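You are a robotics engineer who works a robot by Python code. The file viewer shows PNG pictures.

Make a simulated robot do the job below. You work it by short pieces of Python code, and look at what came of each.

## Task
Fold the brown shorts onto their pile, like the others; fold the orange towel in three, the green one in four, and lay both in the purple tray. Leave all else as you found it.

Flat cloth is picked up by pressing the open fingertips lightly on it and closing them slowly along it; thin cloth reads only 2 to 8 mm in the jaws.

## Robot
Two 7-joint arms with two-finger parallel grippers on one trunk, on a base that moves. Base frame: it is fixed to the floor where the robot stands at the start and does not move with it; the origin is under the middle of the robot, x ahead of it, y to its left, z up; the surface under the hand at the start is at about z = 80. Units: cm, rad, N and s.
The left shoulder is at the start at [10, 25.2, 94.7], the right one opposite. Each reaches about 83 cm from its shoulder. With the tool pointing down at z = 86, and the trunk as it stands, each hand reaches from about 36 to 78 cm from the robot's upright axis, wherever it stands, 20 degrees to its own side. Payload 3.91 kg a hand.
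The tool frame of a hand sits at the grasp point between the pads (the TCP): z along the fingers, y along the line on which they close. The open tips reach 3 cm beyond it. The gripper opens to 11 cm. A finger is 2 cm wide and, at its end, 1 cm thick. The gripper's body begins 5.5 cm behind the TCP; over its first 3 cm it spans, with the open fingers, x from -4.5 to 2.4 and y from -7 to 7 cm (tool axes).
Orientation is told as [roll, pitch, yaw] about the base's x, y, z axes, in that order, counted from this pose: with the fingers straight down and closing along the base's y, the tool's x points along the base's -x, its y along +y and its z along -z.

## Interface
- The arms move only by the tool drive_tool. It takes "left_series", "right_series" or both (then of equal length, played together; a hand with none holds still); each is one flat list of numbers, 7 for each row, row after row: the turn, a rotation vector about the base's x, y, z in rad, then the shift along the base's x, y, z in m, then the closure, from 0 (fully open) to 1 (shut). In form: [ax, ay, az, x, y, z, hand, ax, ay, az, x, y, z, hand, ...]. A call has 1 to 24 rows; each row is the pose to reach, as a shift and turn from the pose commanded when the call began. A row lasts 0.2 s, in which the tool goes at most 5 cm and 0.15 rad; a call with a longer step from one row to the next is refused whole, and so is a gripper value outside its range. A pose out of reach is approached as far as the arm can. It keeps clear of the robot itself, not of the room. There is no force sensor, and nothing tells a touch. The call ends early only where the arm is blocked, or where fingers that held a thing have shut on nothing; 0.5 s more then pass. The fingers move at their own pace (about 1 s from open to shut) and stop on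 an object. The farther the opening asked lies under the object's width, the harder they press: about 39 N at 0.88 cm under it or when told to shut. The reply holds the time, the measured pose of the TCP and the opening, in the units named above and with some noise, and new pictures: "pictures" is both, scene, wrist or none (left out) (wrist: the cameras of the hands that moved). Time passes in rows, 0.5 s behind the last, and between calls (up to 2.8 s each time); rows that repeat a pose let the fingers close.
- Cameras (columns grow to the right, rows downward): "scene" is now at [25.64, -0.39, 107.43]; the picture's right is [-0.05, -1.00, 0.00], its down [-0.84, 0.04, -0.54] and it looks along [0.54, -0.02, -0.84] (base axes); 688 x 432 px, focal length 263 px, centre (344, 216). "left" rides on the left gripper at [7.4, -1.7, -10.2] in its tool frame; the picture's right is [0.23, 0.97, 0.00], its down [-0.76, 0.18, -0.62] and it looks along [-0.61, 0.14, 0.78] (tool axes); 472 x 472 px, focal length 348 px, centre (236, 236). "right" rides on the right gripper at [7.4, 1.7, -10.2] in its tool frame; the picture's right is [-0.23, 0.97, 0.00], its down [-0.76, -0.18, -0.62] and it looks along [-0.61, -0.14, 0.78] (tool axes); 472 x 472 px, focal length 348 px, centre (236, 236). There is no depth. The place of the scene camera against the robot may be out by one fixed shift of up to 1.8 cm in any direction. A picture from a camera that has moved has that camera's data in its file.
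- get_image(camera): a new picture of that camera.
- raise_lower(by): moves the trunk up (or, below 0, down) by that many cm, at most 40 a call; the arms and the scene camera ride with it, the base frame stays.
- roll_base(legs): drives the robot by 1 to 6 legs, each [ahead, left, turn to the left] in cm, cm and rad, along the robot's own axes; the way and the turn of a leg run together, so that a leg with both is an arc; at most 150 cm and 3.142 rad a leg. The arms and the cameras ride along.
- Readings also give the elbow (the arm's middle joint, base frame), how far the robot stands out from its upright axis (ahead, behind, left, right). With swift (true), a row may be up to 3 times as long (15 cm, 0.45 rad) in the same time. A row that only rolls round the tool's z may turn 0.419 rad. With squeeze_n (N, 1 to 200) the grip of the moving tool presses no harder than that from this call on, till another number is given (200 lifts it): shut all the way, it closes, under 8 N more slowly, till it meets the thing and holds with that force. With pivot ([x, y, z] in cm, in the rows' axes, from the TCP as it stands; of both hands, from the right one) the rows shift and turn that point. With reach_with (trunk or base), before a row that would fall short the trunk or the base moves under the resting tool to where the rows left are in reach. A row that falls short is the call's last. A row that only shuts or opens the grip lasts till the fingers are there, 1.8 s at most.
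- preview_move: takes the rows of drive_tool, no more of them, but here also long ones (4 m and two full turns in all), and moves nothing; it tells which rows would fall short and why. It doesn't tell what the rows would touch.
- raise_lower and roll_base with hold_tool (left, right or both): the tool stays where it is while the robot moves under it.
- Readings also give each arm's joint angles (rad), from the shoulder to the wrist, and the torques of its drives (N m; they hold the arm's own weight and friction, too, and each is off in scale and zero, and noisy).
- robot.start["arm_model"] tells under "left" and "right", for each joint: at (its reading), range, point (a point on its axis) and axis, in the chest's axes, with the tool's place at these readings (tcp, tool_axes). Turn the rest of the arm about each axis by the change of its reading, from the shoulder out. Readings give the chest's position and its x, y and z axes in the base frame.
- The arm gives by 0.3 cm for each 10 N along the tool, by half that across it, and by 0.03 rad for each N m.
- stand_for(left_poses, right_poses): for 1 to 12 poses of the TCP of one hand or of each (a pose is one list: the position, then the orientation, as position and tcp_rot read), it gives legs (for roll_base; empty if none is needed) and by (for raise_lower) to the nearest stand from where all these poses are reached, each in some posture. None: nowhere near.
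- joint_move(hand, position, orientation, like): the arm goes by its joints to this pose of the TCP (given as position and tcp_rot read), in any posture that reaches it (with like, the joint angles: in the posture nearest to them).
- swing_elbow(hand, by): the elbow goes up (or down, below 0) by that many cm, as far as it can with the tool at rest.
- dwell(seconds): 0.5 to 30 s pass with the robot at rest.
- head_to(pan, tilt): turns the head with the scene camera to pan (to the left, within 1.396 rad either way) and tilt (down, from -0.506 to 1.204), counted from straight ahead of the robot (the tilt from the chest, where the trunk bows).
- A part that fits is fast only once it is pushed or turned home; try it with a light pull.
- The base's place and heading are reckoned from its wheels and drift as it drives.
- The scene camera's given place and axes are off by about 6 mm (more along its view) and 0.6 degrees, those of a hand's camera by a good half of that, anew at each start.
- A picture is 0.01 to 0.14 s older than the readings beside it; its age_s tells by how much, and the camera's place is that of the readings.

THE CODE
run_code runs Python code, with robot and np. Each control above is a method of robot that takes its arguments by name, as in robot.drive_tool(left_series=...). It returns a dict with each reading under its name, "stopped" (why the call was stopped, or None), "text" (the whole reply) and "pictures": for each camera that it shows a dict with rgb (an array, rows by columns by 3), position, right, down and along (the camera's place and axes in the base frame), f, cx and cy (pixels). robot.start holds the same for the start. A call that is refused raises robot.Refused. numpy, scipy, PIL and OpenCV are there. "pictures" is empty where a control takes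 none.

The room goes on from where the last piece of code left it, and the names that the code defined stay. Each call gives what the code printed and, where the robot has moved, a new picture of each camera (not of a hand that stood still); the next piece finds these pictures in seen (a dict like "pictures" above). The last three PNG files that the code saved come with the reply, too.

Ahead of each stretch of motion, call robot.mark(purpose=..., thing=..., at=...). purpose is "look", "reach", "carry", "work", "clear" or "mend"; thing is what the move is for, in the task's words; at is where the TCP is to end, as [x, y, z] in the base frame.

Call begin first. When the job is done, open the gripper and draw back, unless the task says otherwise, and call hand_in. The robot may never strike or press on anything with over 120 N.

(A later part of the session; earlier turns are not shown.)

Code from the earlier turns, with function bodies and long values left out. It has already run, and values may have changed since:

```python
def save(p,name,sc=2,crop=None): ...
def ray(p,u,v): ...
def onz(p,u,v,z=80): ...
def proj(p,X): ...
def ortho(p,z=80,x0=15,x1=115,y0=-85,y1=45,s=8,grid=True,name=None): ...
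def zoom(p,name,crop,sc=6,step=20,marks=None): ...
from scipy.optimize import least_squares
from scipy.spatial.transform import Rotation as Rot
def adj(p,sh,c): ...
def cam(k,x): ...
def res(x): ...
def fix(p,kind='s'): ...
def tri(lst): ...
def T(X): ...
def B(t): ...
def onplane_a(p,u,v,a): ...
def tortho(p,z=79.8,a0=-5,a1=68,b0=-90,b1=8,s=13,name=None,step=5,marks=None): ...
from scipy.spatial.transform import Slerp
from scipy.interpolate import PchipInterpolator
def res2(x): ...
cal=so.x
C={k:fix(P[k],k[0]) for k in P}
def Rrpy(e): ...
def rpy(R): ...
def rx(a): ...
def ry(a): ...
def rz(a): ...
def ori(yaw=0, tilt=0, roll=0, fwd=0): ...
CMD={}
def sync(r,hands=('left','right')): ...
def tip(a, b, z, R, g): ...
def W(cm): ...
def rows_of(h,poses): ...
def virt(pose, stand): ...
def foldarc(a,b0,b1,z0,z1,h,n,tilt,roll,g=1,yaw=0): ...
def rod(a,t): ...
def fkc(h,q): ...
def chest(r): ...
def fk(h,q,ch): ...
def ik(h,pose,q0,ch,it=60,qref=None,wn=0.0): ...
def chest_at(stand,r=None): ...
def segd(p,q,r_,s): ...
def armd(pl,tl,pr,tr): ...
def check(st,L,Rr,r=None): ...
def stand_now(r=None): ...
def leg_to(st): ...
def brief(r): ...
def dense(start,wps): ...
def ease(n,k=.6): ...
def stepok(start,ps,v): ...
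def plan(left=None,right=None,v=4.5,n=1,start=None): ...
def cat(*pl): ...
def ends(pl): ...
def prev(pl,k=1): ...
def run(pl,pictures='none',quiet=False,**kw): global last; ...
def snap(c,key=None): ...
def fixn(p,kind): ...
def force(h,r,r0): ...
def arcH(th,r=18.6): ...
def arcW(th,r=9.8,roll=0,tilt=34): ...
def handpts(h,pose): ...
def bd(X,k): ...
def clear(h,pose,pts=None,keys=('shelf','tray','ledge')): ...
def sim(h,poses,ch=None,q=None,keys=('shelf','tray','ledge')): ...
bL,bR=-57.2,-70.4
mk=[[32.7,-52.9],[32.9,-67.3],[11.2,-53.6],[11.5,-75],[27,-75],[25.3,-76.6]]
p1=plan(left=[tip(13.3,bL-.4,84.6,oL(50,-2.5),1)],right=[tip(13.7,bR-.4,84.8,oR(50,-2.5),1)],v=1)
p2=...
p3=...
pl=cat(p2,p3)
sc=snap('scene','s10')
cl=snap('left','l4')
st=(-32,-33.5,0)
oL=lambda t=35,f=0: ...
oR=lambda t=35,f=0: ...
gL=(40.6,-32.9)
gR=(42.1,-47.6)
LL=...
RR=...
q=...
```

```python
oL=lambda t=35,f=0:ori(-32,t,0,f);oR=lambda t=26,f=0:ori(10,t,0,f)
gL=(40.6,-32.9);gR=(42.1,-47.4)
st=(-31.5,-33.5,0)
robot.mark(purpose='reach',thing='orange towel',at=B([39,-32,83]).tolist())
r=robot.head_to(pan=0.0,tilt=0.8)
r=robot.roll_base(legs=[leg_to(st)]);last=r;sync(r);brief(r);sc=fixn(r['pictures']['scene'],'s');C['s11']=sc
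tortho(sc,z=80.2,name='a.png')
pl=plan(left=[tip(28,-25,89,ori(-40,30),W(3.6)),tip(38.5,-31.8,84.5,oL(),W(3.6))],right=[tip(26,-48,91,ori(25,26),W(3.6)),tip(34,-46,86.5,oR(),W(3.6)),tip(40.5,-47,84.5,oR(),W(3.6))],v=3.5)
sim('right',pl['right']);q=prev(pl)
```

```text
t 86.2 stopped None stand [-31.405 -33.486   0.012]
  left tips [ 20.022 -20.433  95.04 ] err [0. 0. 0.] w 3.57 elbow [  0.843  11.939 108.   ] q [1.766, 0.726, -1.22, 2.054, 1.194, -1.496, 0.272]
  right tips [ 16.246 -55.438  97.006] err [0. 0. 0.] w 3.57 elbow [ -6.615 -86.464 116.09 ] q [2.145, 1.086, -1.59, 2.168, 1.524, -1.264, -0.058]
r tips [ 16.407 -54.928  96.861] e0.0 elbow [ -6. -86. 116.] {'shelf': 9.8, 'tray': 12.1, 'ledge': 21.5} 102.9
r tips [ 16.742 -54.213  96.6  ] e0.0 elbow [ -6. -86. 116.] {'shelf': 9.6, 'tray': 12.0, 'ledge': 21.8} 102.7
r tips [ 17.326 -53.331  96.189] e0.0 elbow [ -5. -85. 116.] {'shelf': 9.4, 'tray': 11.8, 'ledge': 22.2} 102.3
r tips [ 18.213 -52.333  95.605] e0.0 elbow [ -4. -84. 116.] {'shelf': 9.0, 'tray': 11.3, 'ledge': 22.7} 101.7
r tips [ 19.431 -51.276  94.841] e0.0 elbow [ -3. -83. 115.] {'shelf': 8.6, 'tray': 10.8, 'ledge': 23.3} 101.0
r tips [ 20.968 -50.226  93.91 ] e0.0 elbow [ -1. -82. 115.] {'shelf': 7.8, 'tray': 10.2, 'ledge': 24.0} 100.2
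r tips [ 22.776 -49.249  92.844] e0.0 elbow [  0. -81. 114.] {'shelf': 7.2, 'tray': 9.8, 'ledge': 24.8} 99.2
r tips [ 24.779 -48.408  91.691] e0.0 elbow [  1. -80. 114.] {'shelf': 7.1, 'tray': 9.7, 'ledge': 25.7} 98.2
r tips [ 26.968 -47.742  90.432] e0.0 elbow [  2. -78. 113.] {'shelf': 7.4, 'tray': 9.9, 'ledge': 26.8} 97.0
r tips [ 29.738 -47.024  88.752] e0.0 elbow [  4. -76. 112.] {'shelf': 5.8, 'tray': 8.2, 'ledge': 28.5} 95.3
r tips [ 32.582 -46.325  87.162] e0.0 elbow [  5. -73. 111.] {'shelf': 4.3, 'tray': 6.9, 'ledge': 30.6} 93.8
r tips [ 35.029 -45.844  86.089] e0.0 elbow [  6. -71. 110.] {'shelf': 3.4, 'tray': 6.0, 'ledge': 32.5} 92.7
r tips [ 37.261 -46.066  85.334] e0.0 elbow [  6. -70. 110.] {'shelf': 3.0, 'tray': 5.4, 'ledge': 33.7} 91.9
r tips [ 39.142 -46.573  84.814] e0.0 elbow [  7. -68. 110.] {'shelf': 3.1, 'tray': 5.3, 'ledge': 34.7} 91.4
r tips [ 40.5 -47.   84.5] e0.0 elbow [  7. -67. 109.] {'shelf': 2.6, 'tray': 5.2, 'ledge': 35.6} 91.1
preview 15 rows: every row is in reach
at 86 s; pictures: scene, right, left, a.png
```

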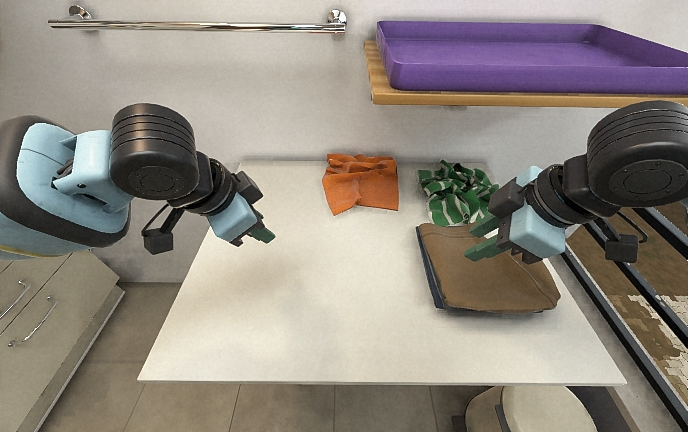

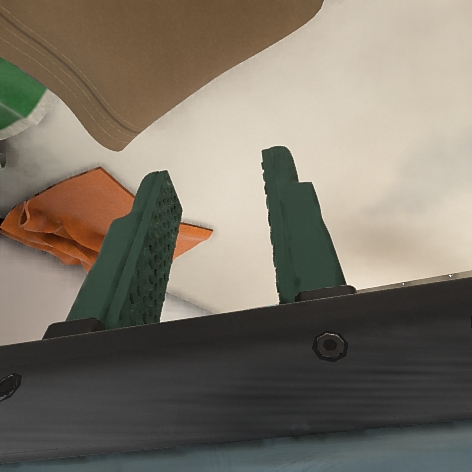

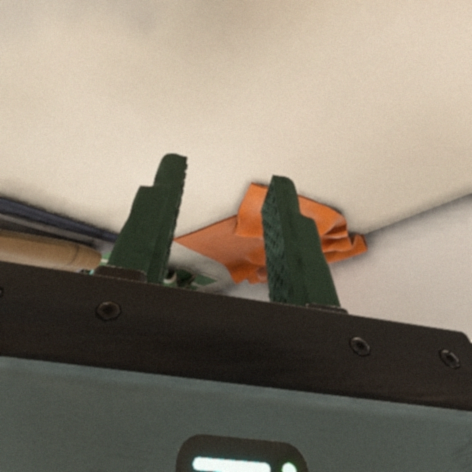

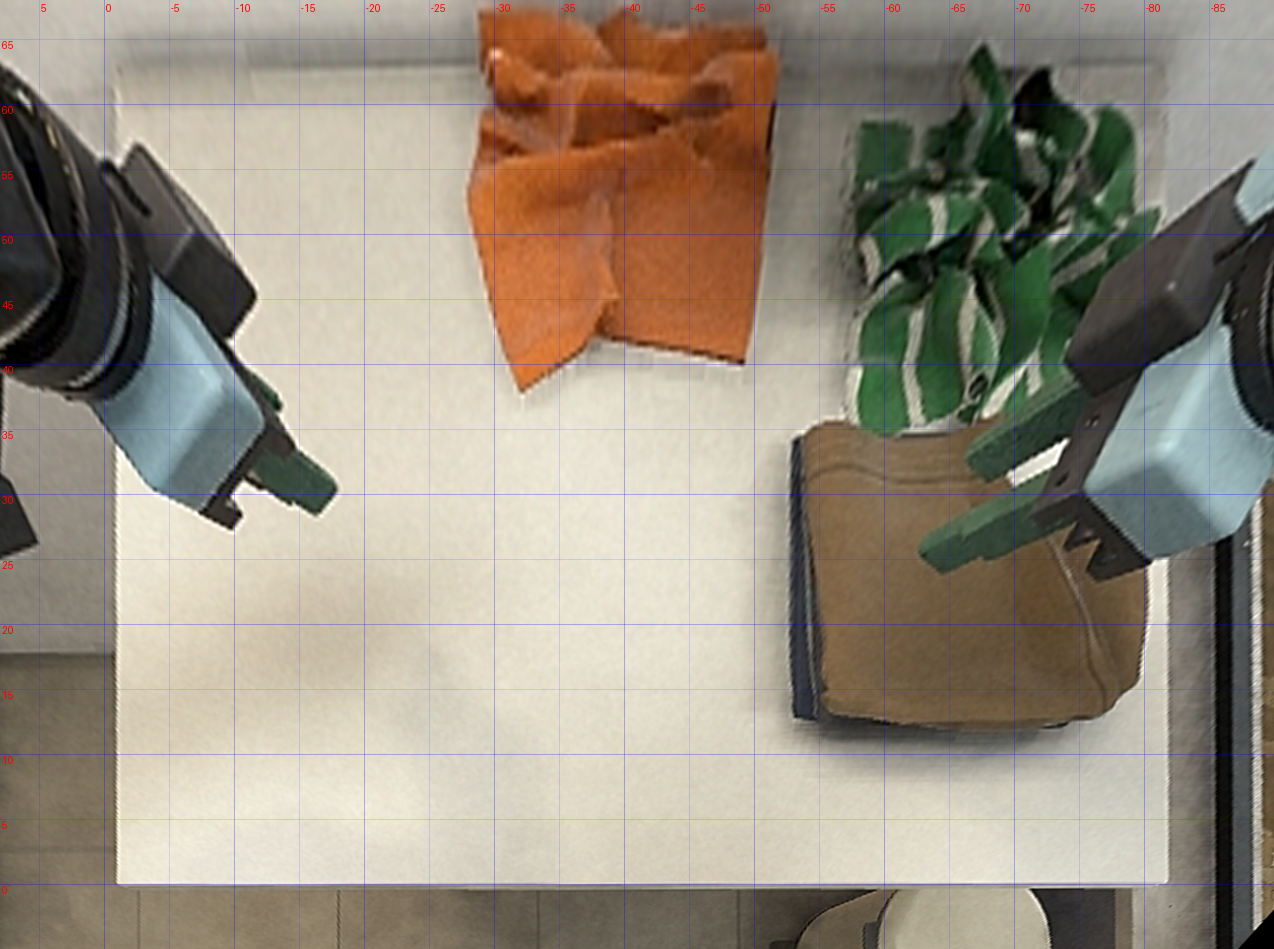

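```python
oR=lambda t=30,f=0:ori(10,t,0,f)
pl=plan(left=[tip(28,-25,89,ori(-40,30),W(3.6)),tip(39.3,-32.2,83.3,oL(),W(3.6))],right=[tip(25,-48,90.5,ori(25,30),W(3.6)),tip(33,-45.8,85.3,oR(),W(3.6)),tip(41,-47,83.3,oR(),W(3.6))],v=3.5)
sim('right',pl['right'][8:]);q=prev(pl)
if 'every' in q['text']: r=run(pl)
cl=snap('left');cr=snap('right')
tortho(cl,z=80.5,a0=33,a1=53,b0=-45,b1=-23,s=30,step=1,name='a.png',marks=[gL]);tortho(cr,z=80.5,a0=33,a1=53,b0=-57,b1=-35,s=30,step=1,name='b.png',marks=[gR])
```

```text
r tips [ 25.272 -47.913  90.311] e0.0 elbow [  1. -80. 112.] {'shelf': 9.0, 'tray': 11.6, 'ledge': 25.0} 96.2
r tips [ 27.717 -47.169  88.507] e0.0 elbow [  3. -78. 111.] {'shelf': 9.1, 'tray': 11.5, 'ledge': 26.5} 94.4
r tips [ 30.527 -46.394  86.579] e0.0 elbow [  4. -75. 110.] {'shelf': 7.7, 'tray': 10.3, 'ledge': 28.4} 92.4
r tips [ 33.143 -45.764  85.244] e0.0 elbow [  5. -73. 110.] {'shelf': 6.7, 'tray': 9.3, 'ledge': 30.4} 91.1
r tips [ 35.532 -45.636  84.425] e0.0 elbow [  6. -71. 109.] {'shelf': 5.8, 'tray': 8.4, 'ledge': 31.8} 90.3
r tips [ 37.757 -46.036  83.838] e0.0 elbow [  6. -70. 109.] {'shelf': 5.3, 'tray': 7.8, 'ledge': 32.9} 89.7
r tips [ 39.627 -46.565  83.479] e0.0 elbow [  6. -69. 109.] {'shelf': 5.0, 'tray': 7.5, 'ledge': 33.9} 89.3
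r tips [ 41.  -47.   83.3] e0.0 elbow [  7. -68. 108.] {'shelf': 4.4, 'tray': 7.0, 'ledge': 34.7} 89.2
preview 16 rows: every row is in reach
t 89.8 stopped None stand [-31.396 -33.442   0.012]
  left tips [ 39.294 -32.133  83.265] err [-0.004  0.076 -0.037] w 3.57 elbow [  5.784  -4.617 101.9  ] q [1.627, 0.185, -1.243, 1.086, 0.93, -1.002, 0.316]
  right tips [ 40.992 -46.952  83.305] err [0.004 0.045 0.012] w 3.57 elbow [  6.677 -67.925 107.91 ] q [1.838, 0.38, -1.602, 1.136, 1.108, -0.99, 0.728]
  >> left joints allow a turn about the tool's z of: [3.491, -3.316]
  >> right joints allow a turn about the tool's z of: [3.142, -3.84]
at 90 s; pictures: scene, right, left, a.png, b.png
```

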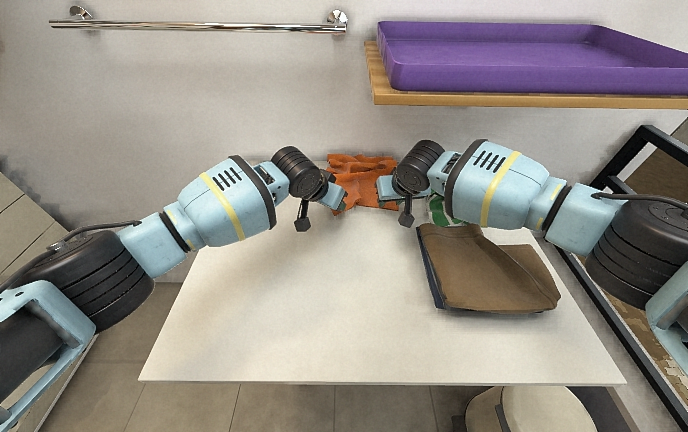

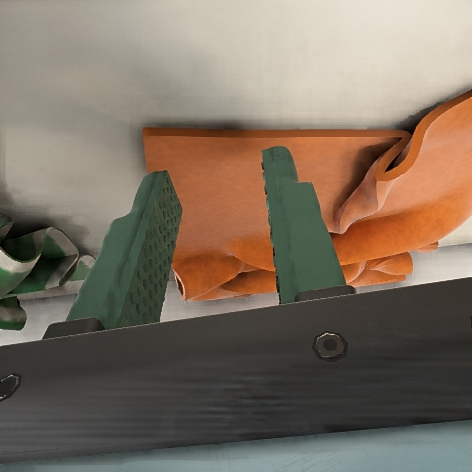

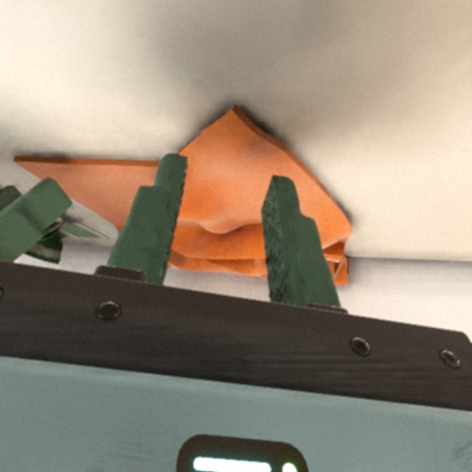

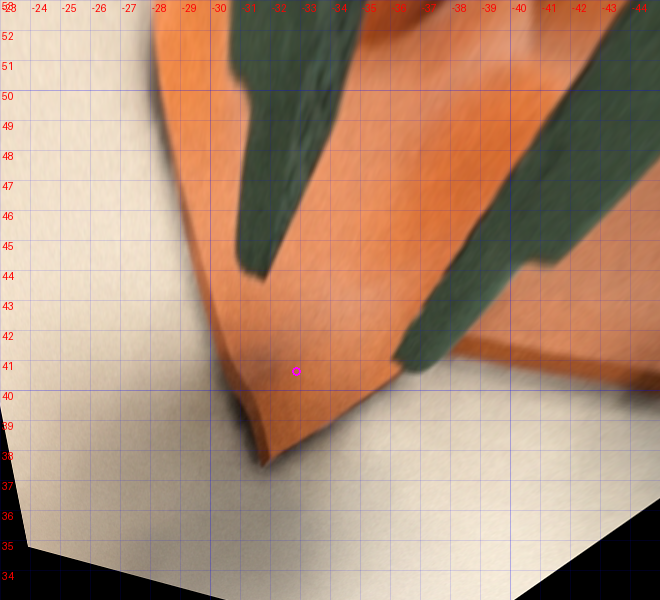

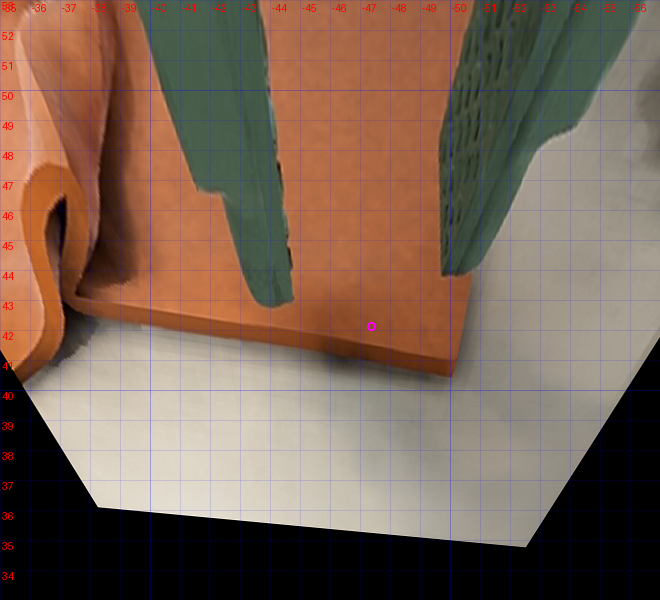

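```python
for h in ('left','right'):
    p=np.array(last[h+'_position']);R=Rrpy(last[h+'_tcp_rot']);w=last[h+'_grip_width']/2
    X=[p+R@np.array([x,y,z]) for y in(-w,w) for x,z in((.6,3),(-.6,3),(1,2),(-1,2))]
    raw=seen[h]
    print(h,proj(raw,X).round(0).tolist(),proj(fixn(raw,h[0]),X).round(0).tolist())
    zoom(raw,h+'.png',(120,100,340,260),5,20,marks=proj(raw,X))
print('R corner raw',[T(onz(seen['right'],143,127,z)) for z in (80.4,80.9)],'left cam',T(onz(cl,15,157,80.4)),T(onz(seen['left'],15,157,80.4)),'L corner raw',T(onz(seen['left'],235,105,80.4)))
```

```text
left [[197.0, 161.0], [193.0, 186.0], [197.0, 164.0], [189.0, 206.0], [279.0, 179.0], [271.0, 202.0], [285.0, 182.0], [270.0, 222.0]] [[196.0, 165.0], [192.0, 188.0], [196.0, 167.0], [188.0, 208.0], [276.0, 181.0], [269.0, 204.0], [281.0, 185.0], [268.0, 223.0]]
right [[194.0, 179.0], [202.0, 202.0], [188.0, 183.0], [203.0, 223.0], [276.0, 162.0], [281.0, 187.0], [277.0, 165.0], [284.0, 207.0]] [[177.0, 179.0], [186.0, 203.0], [170.0, 183.0], [186.0, 223.0], [262.0, 161.0], [267.0, 186.0], [261.0, 163.0], [270.0, 207.0]]
R corner raw [array([ 40.243, -50.796,  80.4  ]), array([ 39.668, -50.646,  80.9  ])] left cam [ 39.501 -48.046  80.4  ] [ 39.784 -48.177  80.4  ] L corner raw [ 37.855 -32.026  80.4  ]
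at 90 s; pictures: left.png, right.png
```

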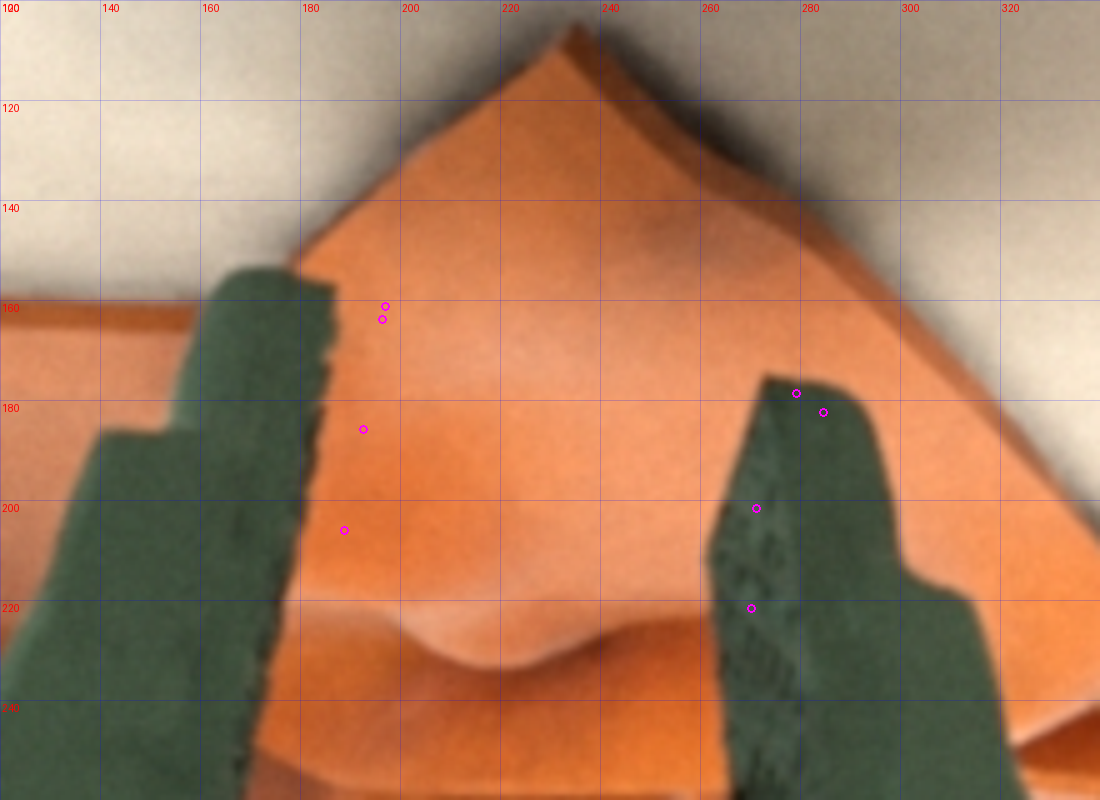

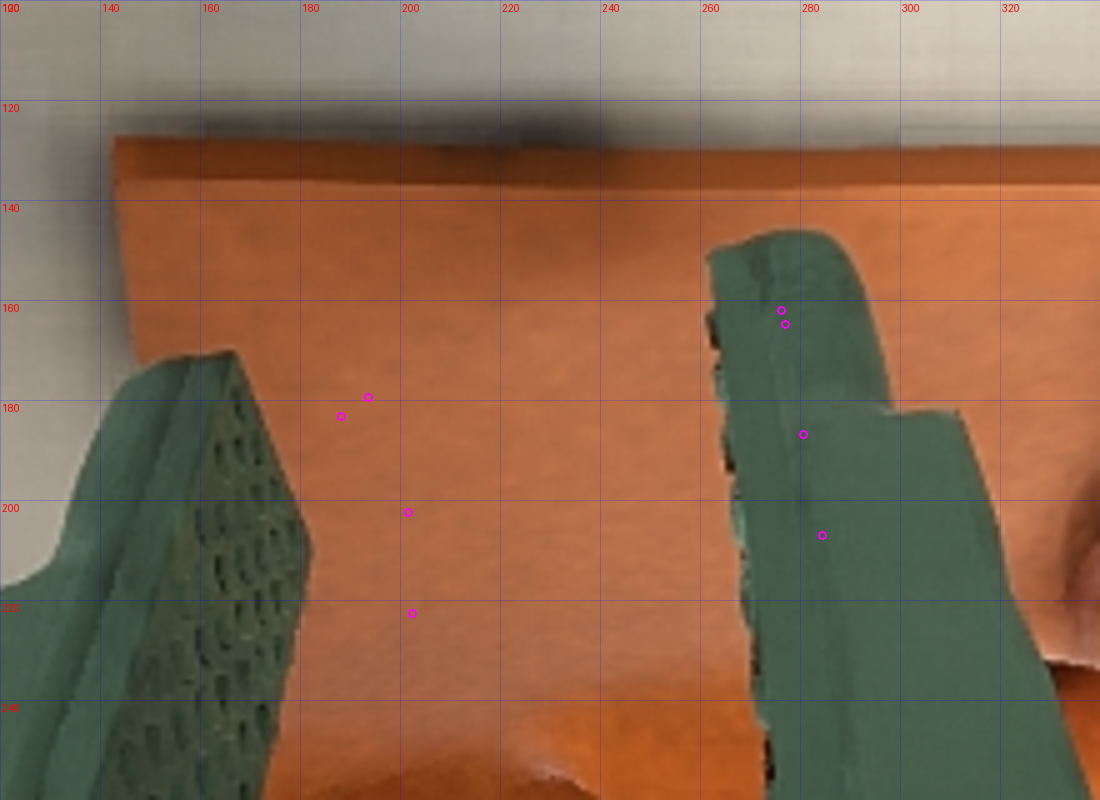

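```python
def toolcam(h):
    s=robot.start;p=np.array(s[h+'_position']);R=Rrpy(s[h+'_tcp_rot']);c=s['pictures'][h]
    return dict(position=R.T@(c['position']-p),right=R.T@c['right'],down=R.T@c['down'],along=R.T@c['along'],f=c['f'],cx=c['cx'],cy=c['cy'])
FO={'left':[(1,-1.785,187,157),(1,1.785,273,175),(-1,1.785,261,210),(1,-5.495,97,138),(-1,-5.495,97,179),(1,5.495,353,192),(-1,5.495,335,224)],
    'right':[(1,-1.785,167,170),(-1,-1.785,182.5,209),(1,1.785,261.5,151),(1,-5.495,78,189),(-1,-5.495,101,224),(1,5.495,364,129),(-1,5.495,363,173)]}
HC={}
for h in FO:
    tc=toolcam(h)
    def rs(x):
        c=adj(tc,np.zeros(3),x[:6]);r=list(x[:3]/[.35,.35,.6])+list(x[3:6]/.005)+[x[6]/.1]
        for a,b,u,v in FO[h]: r+=list(proj(c,[a,b+np.sign(b)*x[6],3])-(u,v))
        return np.array(r)
    s=least_squares(rs,np.zeros(7));HC[h[0]]=s.x[:6];print(h,s.x,s.cost)
def fix(p,kind='s'):
    if kind=='s': return adj(p,cal[:3],cal[3:9])
    return adj(p,np.zeros(3),HC[kind])
cl=snap('left');cr=snap('right')
print('R corner',[T(onz(cr,143,127,z)) for z in (80,80.4)],'by left cam',T(onz(cl,15,157,80)),'L corner',T(onz(cl,235,105,80.)),T(onz(cl,231,110,80.5)))
```

```text
left [ 0.403 -0.062 -0.49  -0.002  0.     0.002  0.106] 5.693144960610143
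right [ 0.66  -0.117  1.072 -0.003  0.005 -0.002  0.12 ] 17.74644046097212
R corner [array([ 41.273, -50.043,  80.   ]), array([ 40.808, -49.925,  80.4  ])] by left cam [ 40.081 -48.6    80.   ] L corner [ 38.094 -31.728  80.   ] [ 37.779 -31.718  80.5  ]
at 90 s; pictures: none, as the robot has not moved
```

```python
gL=(41.2,-33.0);gR=(42.9,-48.0)
pl=plan(left=[tip(*gL,80.5,oL(),W(3.6))],right=[tip(*gR,80.9,oR(),W(3.6))],v=1.3);r=run(pl)
def closing(n,w0,**poses):
    return {h:[[p[0],p[1],W(w0*(1-(i+1)/n))] for i in range(n)] for h,p in poses.items()}
ez={h:last[h+'_position'][2]-CMD[h][0][2] for h in CMD};print(ez)
if min(ez.values())>.1:
    robot.mark(purpose='work',thing='orange towel',at=B([14,-16,125]).tolist())
    r=run(closing(6,3.6,left=CMD['left'],right=CMD['right']))
    r=run(plan(left=[tip(37,-30.3,84,oL(),1)],right=[tip(37.8,-47,84.3,oR(32),1)],v=2))
```

```text
t 91.0 stopped None stand [-31.405 -33.445   0.012]
  left tips [ 41.133 -32.854  80.865] err [-0.079  0.161  0.353] w 3.57 elbow [  5.788  -7.741 101.6  ] q [1.616, 0.089, -1.236, 0.88, 0.951, -0.915, 0.208]
  right tips [ 42.844 -47.75   81.354] err [-0.06   0.251  0.452] w 3.57 elbow [  6.848 -66.234 106.71 ] q [1.799, 0.328, -1.585, 0.983, 1.133, -0.929, 0.625]
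  >> left joints allow a turn about the tool's z of: [3.316, -3.316]
  >> right joints allow a turn about the tool's z of: [3.142, -3.665]
{'left': np.float64(0.3525438671330363), 'right': np.float64(0.45192378864669536)}
t 93.7 stopped stopped in row 5 (left hand): the held thing left the tool; the commanded pose is now the measured one stand [-31.396 -33.442   0.012]
  left tips [ 41.299 -32.972  80.924] err [0.076 0.047 0.403] w 0.64 elbow [  5.794  -7.843 101.71 ] q [1.618, 0.089, -1.234, 0.88, 0.948, -0.913, 0.208]
  right tips [ 43.051 -47.867  81.39 ] err [0.136 0.137 0.482] w 0.58 elbow [  6.848 -66.234 106.71 ] q [1.801, 0.328, -1.585, 0.983, 1.127, -0.929, 0.627]
  >> left joints allow a turn about the tool's z of: [3.316, -3.316]
  >> right joints allow a turn about the tool's z of: [3.142, -3.665]
  >> stopped in row 5 (left hand): the held thing left the tool; the commanded pose is now the measured one
Traceback (most recent call last):
  File "code46", line 8, in <module>
    r=run(closing(6,3.6,left=CMD['left'],right=CMD['right']))
  File "code16", line 32, in run
    brief(r);sync(r,list(pl));raise RuntimeError('short: '+str(r['stopped']))
                              ^^^^^^^^^^^^^^^^^^^^^^^^^^^^^^^^^^^^^^^^^^^^^^^
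RuntimeError: short: stopped in row 5 (left hand): the held thing left the tool; the commanded pose is now the measured one
at 94 s; pictures: scene, right, left
```

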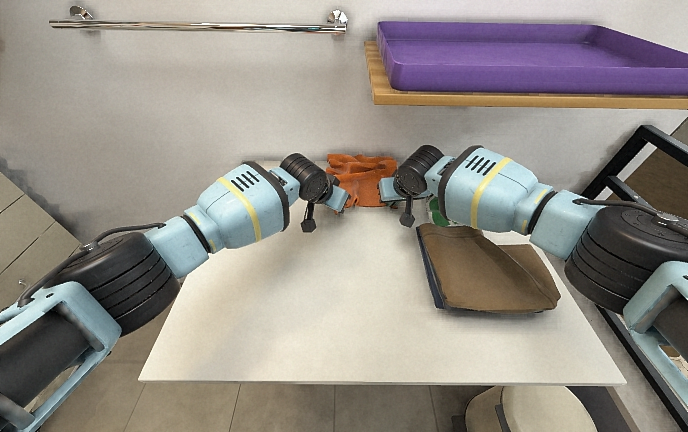

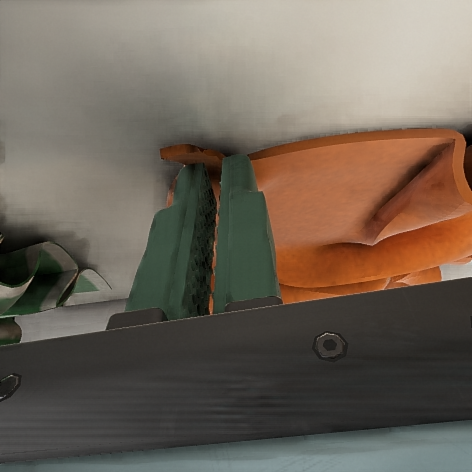

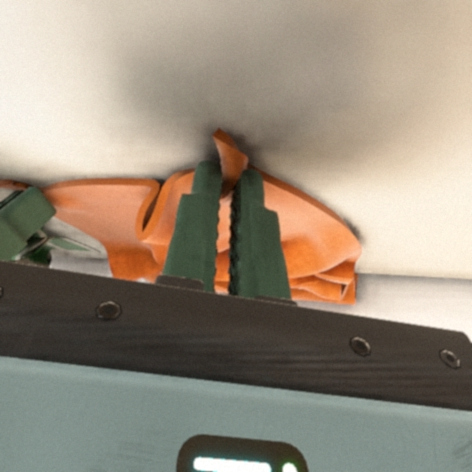

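```python
for h in CMD: CMD[h][2]=1
r=run({h:[CMD[h]] for h in CMD})
r=run(plan(left=[tip(37,-30.3,84,oL(),1)],right=[tip(37.8,-47,84.3,oR(32),1)],v=2))
```

```text
t 94.2 stopped None stand [-31.393 -33.452   0.012]
  left tips [ 41.283 -32.972  80.944] err [-0.019 -0.005  0.02 ] w 0.41 elbow [  5.759  -7.749 101.59 ] q [1.618, 0.091, -1.236, 0.883, 0.944, -0.913, 0.209]
  right tips [ 43.047 -47.869  81.423] err [-0.01  -0.003  0.03 ] w 0.0 elbow [  6.848 -66.234 106.71 ] q [1.801, 0.33, -1.585, 0.986, 1.124, -0.929, 0.63]
  >> left joints allow a turn about the tool's z of: [3.316, -3.316]
  >> right joints allow a turn about the tool's z of: [3.142, -3.665]
t 95.5 stopped None stand [-31.396 -33.442   0.012]
  left tips [ 36.924 -30.295  83.888] err [-0.072 -0.001 -0.107] w 0.41 elbow [  4.894  -1.346 101.19 ] q [1.593, 0.283, -1.225, 1.272, 0.89, -1.068, 0.389]
  right tips [ 37.779 -47.023  84.227] err [-0.007 -0.02  -0.064] w 0.0 elbow [  5.459 -71.167 107.8  ] q [1.827, 0.483, -1.588, 1.375, 0.993, -1.038, 0.88]
  >> left joints allow a turn about the tool's z of: [3.665, -3.316]
  >> right joints allow a turn about the tool's z of: [3.142, -4.189]
at 95 s; pictures: scene, right, left
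```

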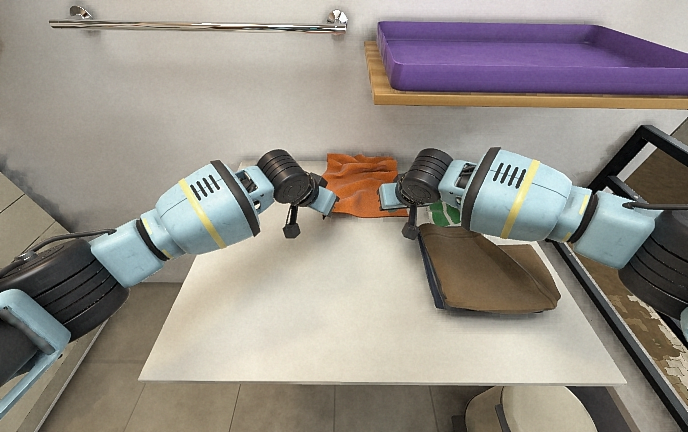

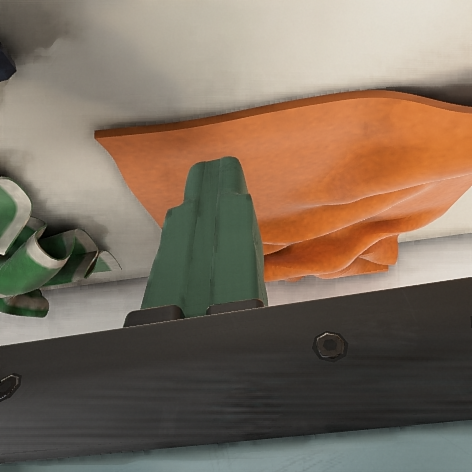

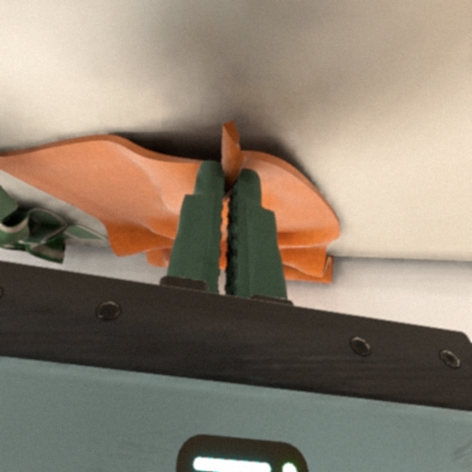

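```python
cl=snap('left');cr=snap('right');sc=snap('scene')
print(T(onz(cr,95,130,80.4)),T(onz(sc,410,215,80.)))
tortho(cr,z=80.6,a0=28,a1=53,b0=-57,b1=-30,s=28,step=1,name='a.png')
```

```text
[ 38.625 -52.395  80.4  ] [ 38.733 -52.266  80.   ]
at 95 s; pictures: a.png
```

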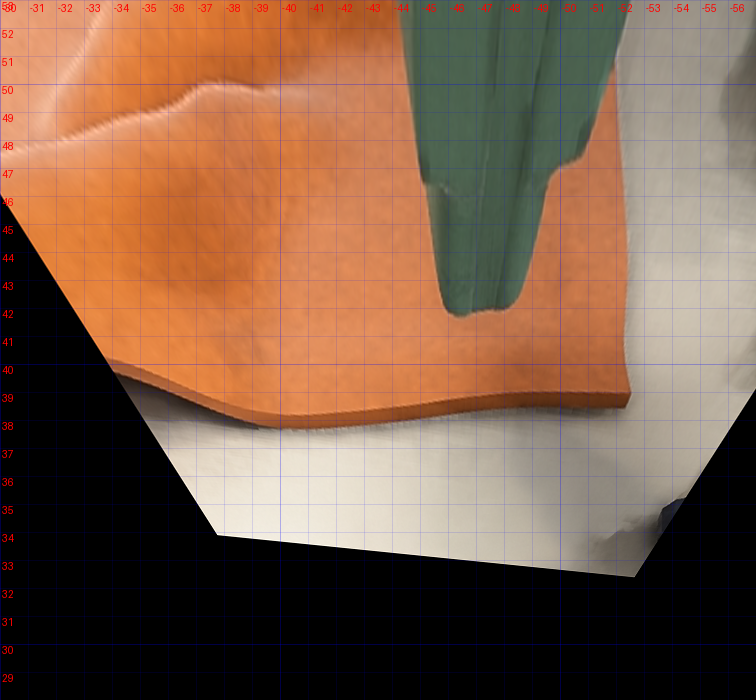

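```python
robot.mark(purpose='mend',thing='orange towel',at=B([40,-49.6,83.5]).tolist())
oR=lambda t=26,f=0:ori(5,t,0,f)
gR=(41.2,-49.6)
pl=plan(right=[tip(40.4,-49.2,83.3,oR(),W(5)),tip(*gR,80.85,oR(),W(5))],v=1.1);sim('right',pl['right'][::2]);r=run(pl)
c=closing(8,5,right=CMD['right']);c['right']+=[c['right'][-1]]
r=run(c)
```

```text
r tips [ 38.213 -47.357  84.266] e0.0 elbow [  6. -71. 108.] {'shelf': 5.2, 'tray': 7.6, 'ledge': 31.7} 89.8
r tips [ 39.448 -48.421  83.944] e0.0 elbow [  6. -70. 108.] {'shelf': 4.5, 'tray': 6.8, 'ledge': 32.8} 90.1
r tips [ 40.476 -49.242  83.222] e0.0 elbow [  6. -68. 108.] {'shelf': 3.8, 'tray': 6.4, 'ledge': 34.3} 89.8
r tips [ 41.084 -49.561  81.503] e0.0 elbow [  7. -68. 107.] {'shelf': 4.9, 'tray': 7.4, 'ledge': 34.8} 88.1
t 97.6 stopped None stand [-31.396 -33.442   0.012]
  left tips [ 36.901 -30.269  83.919] err [-0.099  0.023 -0.077] w 0.41 elbow [  4.894  -1.346 101.19 ] q [1.593, 0.283, -1.225, 1.269, 0.89, -1.066, 0.387]
  right tips [ 41.098 -49.592  81.218] err [-0.109 -0.01   0.364] w 5.02 elbow [  6.47  -67.576 106.89 ] q [1.801, 0.372, -1.576, 1.047, 1.134, -1.023, 0.714]
  >> right joints allow a turn about the tool's z of: [2.443, -3.665]
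t 101.5 stopped None stand [-31.393 -33.452   0.012]
  left tips [ 36.877 -30.501  83.903] err [-0.115 -0.189 -0.097] w 0.41 elbow [  4.933  -1.532 101.22 ] q [1.592, 0.279, -1.225, 1.265, 0.895, -1.061, 0.382]
  right tips [ 41.158 -49.085  81.265] err [-0.061  0.469  0.404] w 0.61 elbow [  6.56  -67.449 106.79 ] q [1.799, 0.367, -1.569, 1.047, 1.131, -1.018, 0.721]
  >> right joints allow a turn about the tool's z of: [2.443, -3.665]
at 102 s; pictures: scene, right
```

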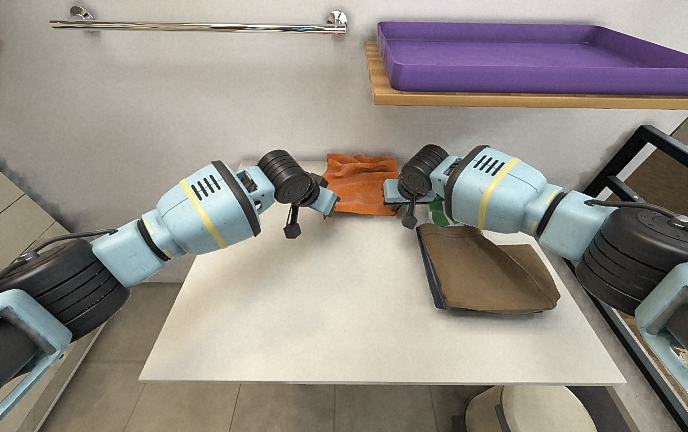

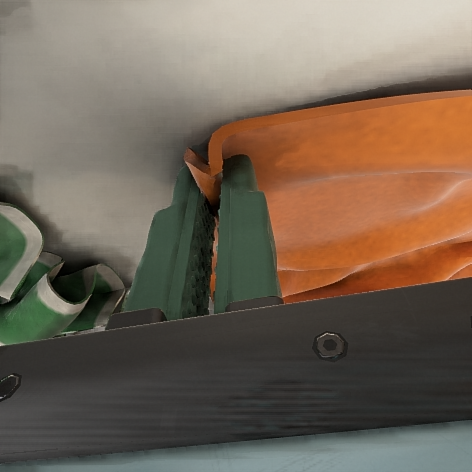

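```python
robot.mark(purpose='work',thing='orange towel',at=B([17,-20,124]).tolist())
S=18.3
def pair(a,bc,z,tl,yl=-38,yr=15,S=S,g=1,dz=.3,f=0): return tip(a,bc+S/2,z,ori(yl,tl,0,f),g),tip(a,bc-S/2,z+dz,ori(yr,tl,0,f),g)
W_=[pair(32,-37.5,85,35,-34,8),pair(23,-33,93,40),pair(17,-30,107,45,-38,22),pair(16,-29,124,48,-38,27)]
pl=plan(left=[w[0] for w in W_],right=[w[1] for w in W_],v=3.2)
sim('right',pl['right'][::2]);q=prev(pl)
print([round(np.linalg.norm((a[0]+3*a[1][:,2])-(b[0]+3*b[1][:,2])),1) for a,b in zip(pl['left'],pl['right'])])
```

```text
r tips [ 40.19  -49.334  81.198] e0.0 elbow [  6. -68. 107.] {'shelf': 5.7, 'tray': 8.3, 'ledge': 33.9} 87.7
r tips [ 37.398 -48.539  82.332] e0.0 elbow [  5. -71. 107.] {'shelf': 6.8, 'tray': 9.2, 'ledge': 31.3} 88.3
r tips [ 33.896 -47.381  84.131] e0.0 elbow [  4. -74. 108.] {'shelf': 8.1, 'tray': 10.7, 'ledge': 29.1} 89.2
r tips [ 29.989 -45.761  86.63 ] e0.0 elbow [  4. -75. 109.] {'shelf': 10.6, 'tray': 13.1, 'ledge': 27.8} 91.0
r tips [ 25.807 -43.631  90.039] e0.0 elbow [  3. -76. 110.] {'shelf': 11.9, 'tray': 14.5, 'ledge': 27.5} 93.8
r tips [ 22.334 -41.824  94.292] e0.0 elbow [  3. -76. 112.] {'shelf': 12.1, 'tray': 14.7, 'ledge': 28.0} 97.5
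r tips [ 19.361 -40.417  99.57 ] e0.0 elbow [  4. -76. 114.] {'shelf': 11.8, 'tray': 14.2, 'ledge': 29.3} 102.2
r tips [ 17.33  -39.384 105.301] e0.0 elbow [  4. -76. 117.] {'shelf': 13.2, 'tray': 15.0, 'ledge': 31.1} 107.5
r tips [ 16.66  -38.852 110.684] e0.0 elbow [  3. -75. 120.] {'shelf': 12.5, 'tray': 14.5, 'ledge': 32.9} 112.5
r tips [ 16.277 -38.488 115.629] e0.0 elbow [  3. -75. 123.] {'shelf': 12.9, 'tray': 14.6, 'ledge': 34.7} 117.2
r tips [ 16.073 -38.267 119.884] e0.0 elbow [  2. -74. 125.] {'shelf': 14.3, 'tray': 14.9, 'ledge': 36.2} 121.3
r tips [ 16.005 -38.169 123.141] e0.0 elbow [  2. -74. 126.] {'shelf': 16.0, 'tray': 15.8, 'ledge': 37.5} 124.4
preview 24 rows: every row is in reach
[np.float64(20.0), np.float64(20.1), np.float64(20.2), np.float64(20.2), np.float64(20.2), np.float64(20.3), np.float64(20.3), np.float64(20.1), np.float64(19.7), np.float64(19.4), np.float64(19.2), np.float64(19.1), np.float64(18.9), np.float64(18.7), np.float64(18.6), np.float64(18.5), np.float64(18.5), np.float64(18.4), np.float64(18.4), np.float64(18.4), np.float64(18.4), np.float64(18.3), np.float64(18.3), np.float64(18.3)]
at 102 s; pictures: scene
```

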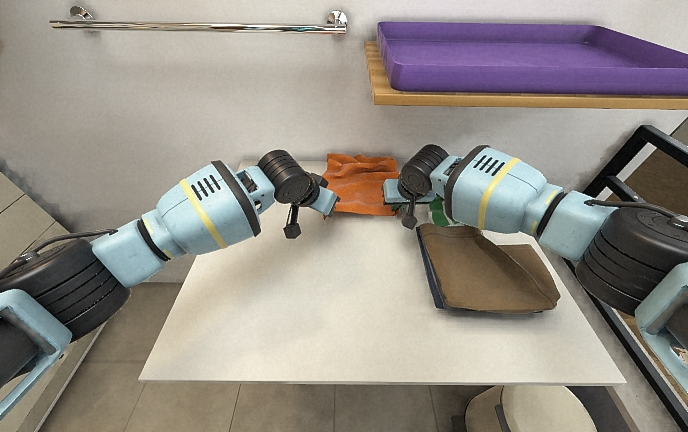

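```python
def plan(left=None,right=None,v=4.5,n=1,start=None,k=.6):
    st=start or CMD
    Wp={h:[st[h]]+list(w) for h,w in (('left',left),('right',right)) if w}
    D={h:np.array([max(np.linalg.norm(b[0]-a[0]),33*Rot.from_matrix(b[1]@a[1].T).magnitude(),1e-3) for a,b in zip(ps,ps[1:])]) for h,ps in Wp.items()}
    if len(D)==2 and len(D['left'])==len(D['right']): D={h:np.maximum(D['left'],D['right']) for h in D}
    F={}
    for h,ps in Wp.items():
        s=np.r_[0,np.cumsum(D[h])];s=s/s[-1]
        F[h]=(PchipInterpolator(s,np.array([p[0] for p in ps])),Slerp(s,Rot.from_matrix([p[1] for p in ps])),s,[p[2] for p in ps])
    while True:
        out={h:[[f(u),sl(u).as_matrix(),float(np.interp(u,s,g))] for u in ease(n,k)] for h,(f,sl,s,g) in F.items()}
        if all(stepok(st[h],out[h],v) for h in out): return out
        n+=1
def sep(pl): return [round(float(np.linalg.norm((a[0]+3*a[1][:,2])-(b[0]+3*b[1][:,2]))),1) for a,b in zip(pl['left'],pl['right'])]
def plan2(W_,**k): return plan(left=[w[0] for w in W_],right=[w[1] for w in W_],**k)
W_=[(tip(36,-30.3,84.2,oL(),1),tip(38.2,-48.4,82.8,oR(27),1))]+W_
pl=plan2(W_,v=3.4);print(sep(pl));q=prev(pl)
if 'every' in q['text']: r=run(pl)
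```

```text
[19.4, 18.7, 18.1, 17.9, 18.1, 18.3, 18.3, 18.3, 18.3, 18.3, 18.3, 18.3, 18.3, 18.3, 18.3, 18.3, 18.3, 18.4, 18.4, 18.3, 18.3, 18.3, 18.3]
preview 23 rows: every row is in reach
t 106.6 stopped None stand [-31.393 -33.452   0.012]
  left tips [ 15.897 -19.984 123.763] err [-0.102 -0.132 -0.237] w 0.41 elbow [  0.169  13.343 118.3  ] q [2.114, 0.756, -0.787, 2.093, 1.518, -1.614, 0.667]
  right tips [ 15.937 -38.185 124.167] err [-0.056 -0.036 -0.127] w 0.49 elbow [  2.039 -73.908 126.61 ] q [2.428, 0.565, -1.157, 2.051, 1.429, -1.559, 1.079]
  >> left joints allow a turn about the tool's z of: [3.665, -2.269]
  >> right joints allow a turn about the tool's z of: [1.92, -4.014]
at 107 s; pictures: scene, right, left
```

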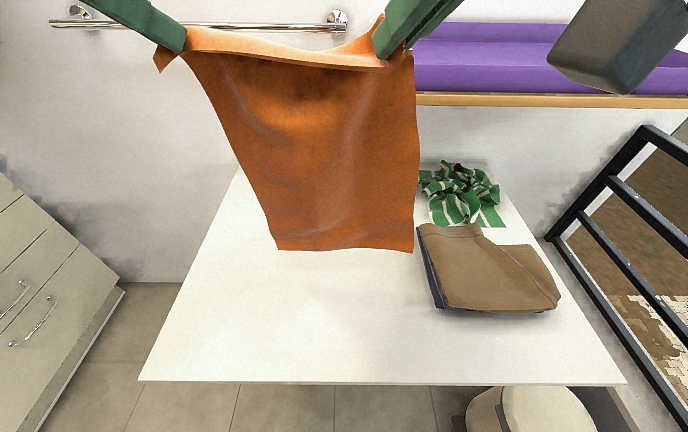

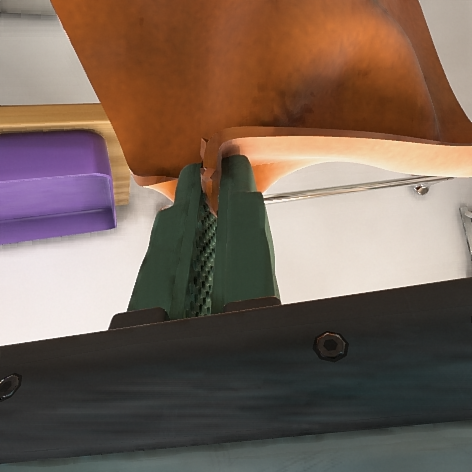

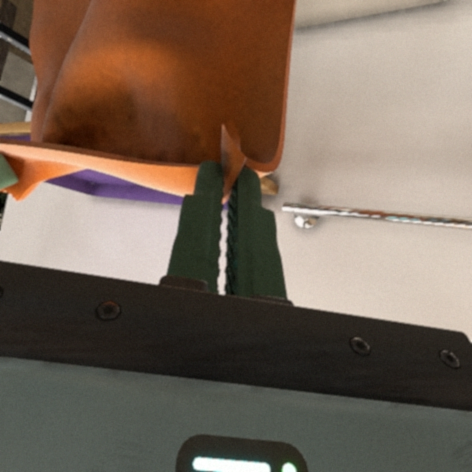

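```python
sc=snap('scene')
save(sc,'a.png',3.5,(130,0,450,280))
for a in (14,16,18): print(a,onplane_a(sc,278,250,a),onplane_a(sc,413,253,a),onplane_a(sc,160,72,a),onplane_a(sc,383,14,a))
```

```text
14 [ 14.    -24.301  97.168] [ 14.    -45.258  96.81 ] [ 14.    -18.453 122.337] [ 14.    -37.    126.567]
16 [ 16.    -23.489  94.457] [ 16.    -46.168  94.07 ] [ 16.    -17.161 121.694] [ 16.    -37.232 126.271]
18 [ 18.    -22.678  91.746] [ 18.    -47.078  91.329] [ 18.    -15.869 121.052] [ 18.    -37.463 125.976]
at 110 s; pictures: a.png
```

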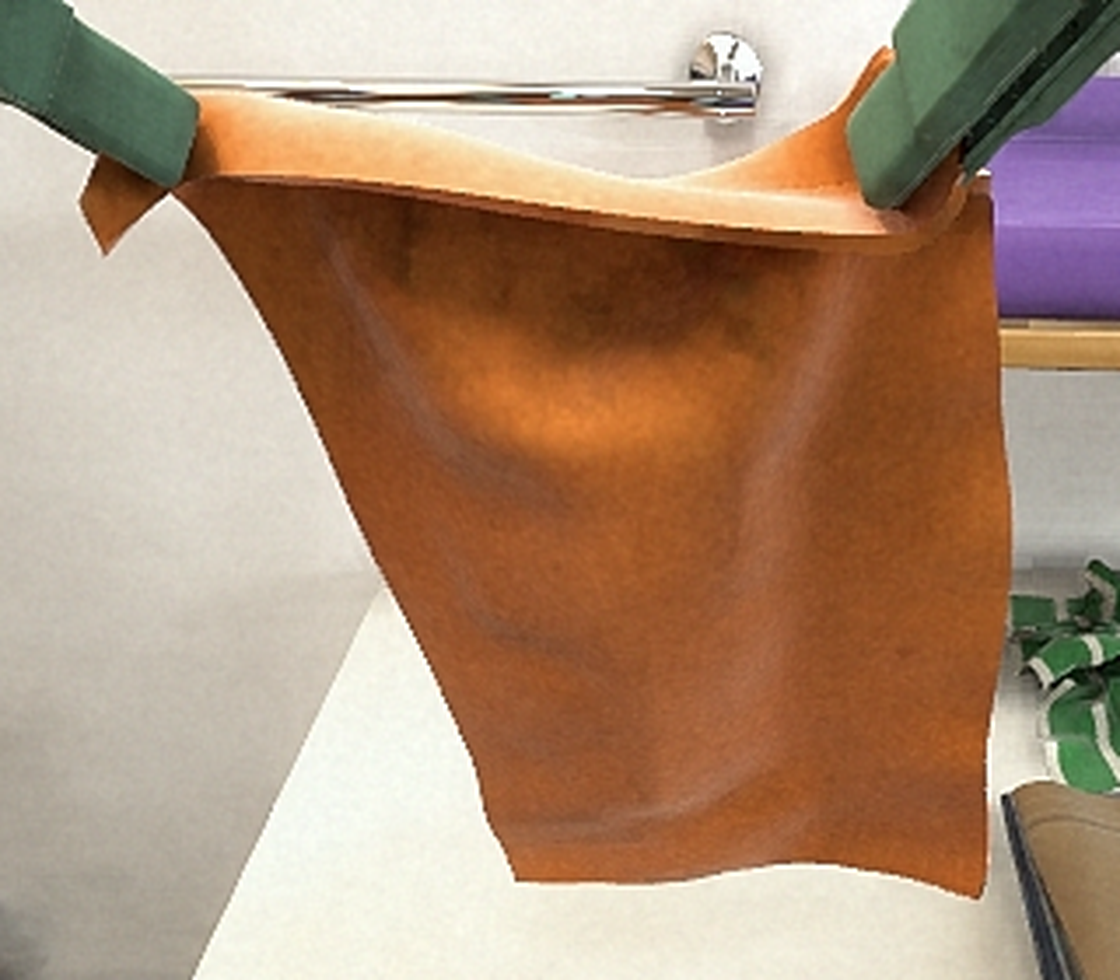

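```python
C['h1']=sc;h1=(np.array(last['left_position'])+3*Rrpy(last['left_tcp_rot'])[:,2]+np.array(last['right_position'])+3*Rrpy(last['right_tcp_rot'])[:,2])/2
W_=[pair(9,-27,118.5,15,-40,12,dz=-.7)]
pl=plan2(W_,v=2.2);print(sep(pl));q=prev(pl);sim('right',pl['right'][::3])
if 'every' in q['text']:
    r=run(pl)
```

```text
[18.3, 18.3, 18.3, 18.3, 18.3, 18.3]
preview 6 rows: every row is in reach
r tips [ 15.26  -37.933 123.539] e0.0 elbow [  2. -73. 127.] {'shelf': 16.8, 'tray': 16.6, 'ledge': 38.9} 125.7
r tips [ 11.091 -36.745 119.589] e0.0 elbow [  4. -68. 128.] {'shelf': 18.8, 'tray': 19.9, 'ledge': 43.3} 126.2
t 112.0 stopped None stand [-31.393 -33.452   0.012]
  left tips [  8.965 -17.913 118.375] err [-0.038 -0.052 -0.128] w 0.41 elbow [ -0.557  12.105 124.2  ] q [2.372, 0.726, -1.114, 2.0, 1.955, -1.845, 0.705]
  right tips [  8.949 -36.174 117.722] err [-0.048 -0.043 -0.078] w 0.46 elbow [  3.404 -66.943 129.91 ] q [2.522, 0.347, -1.306, 1.859, 1.887, -1.772, 1.384]
  >> left joints allow a turn about the tool's z of: [3.665, -2.443]
  >> right joints allow a turn about the tool's z of: [1.571, -4.363]
at 112 s; pictures: scene, right, left
```

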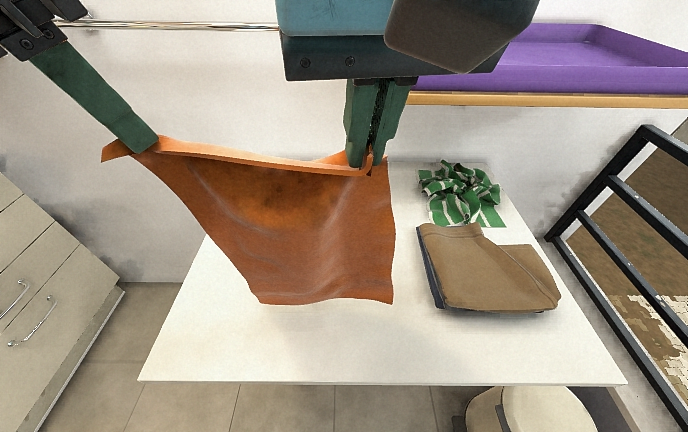

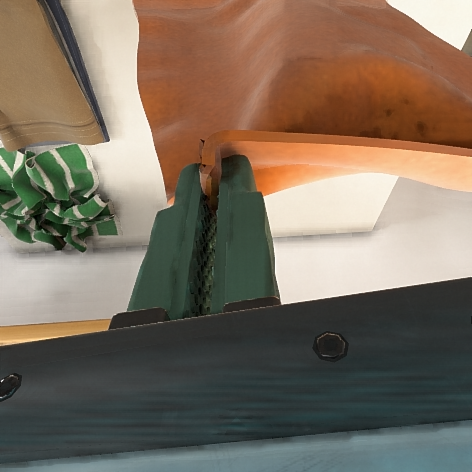

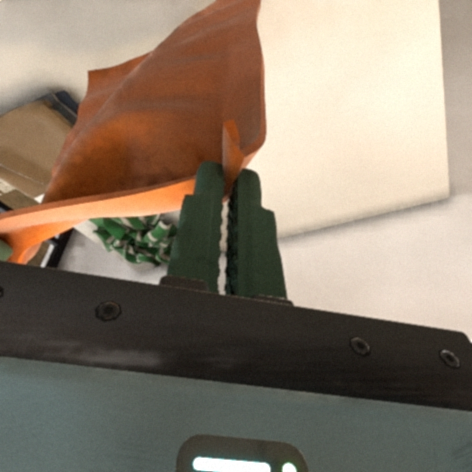

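```python
sc=fixn(seen['scene'],'s');cl=fixn(seen['left'],'l')
X=tri([(sc,(392,304)),(cl,(88,70))]);print(T(X),proj(sc,X),proj(cl,X))
print(T(onz(sc,261,303,X[2])),T(onz(sc,261,303,X[2]-2)))
sc2=snap('scene');cl2=snap('left');save(sc2,'a.png',3.5,(90,110,450,330));save(cl2,'b.png',2)
```

```text
[ 10.91  -43.202  85.049] [391.449 305.554] [88.435 72.357]
[ 11.128 -19.76   85.049] [ 12.08  -19.119  83.049]
at 115 s; pictures: a.png, b.png
```

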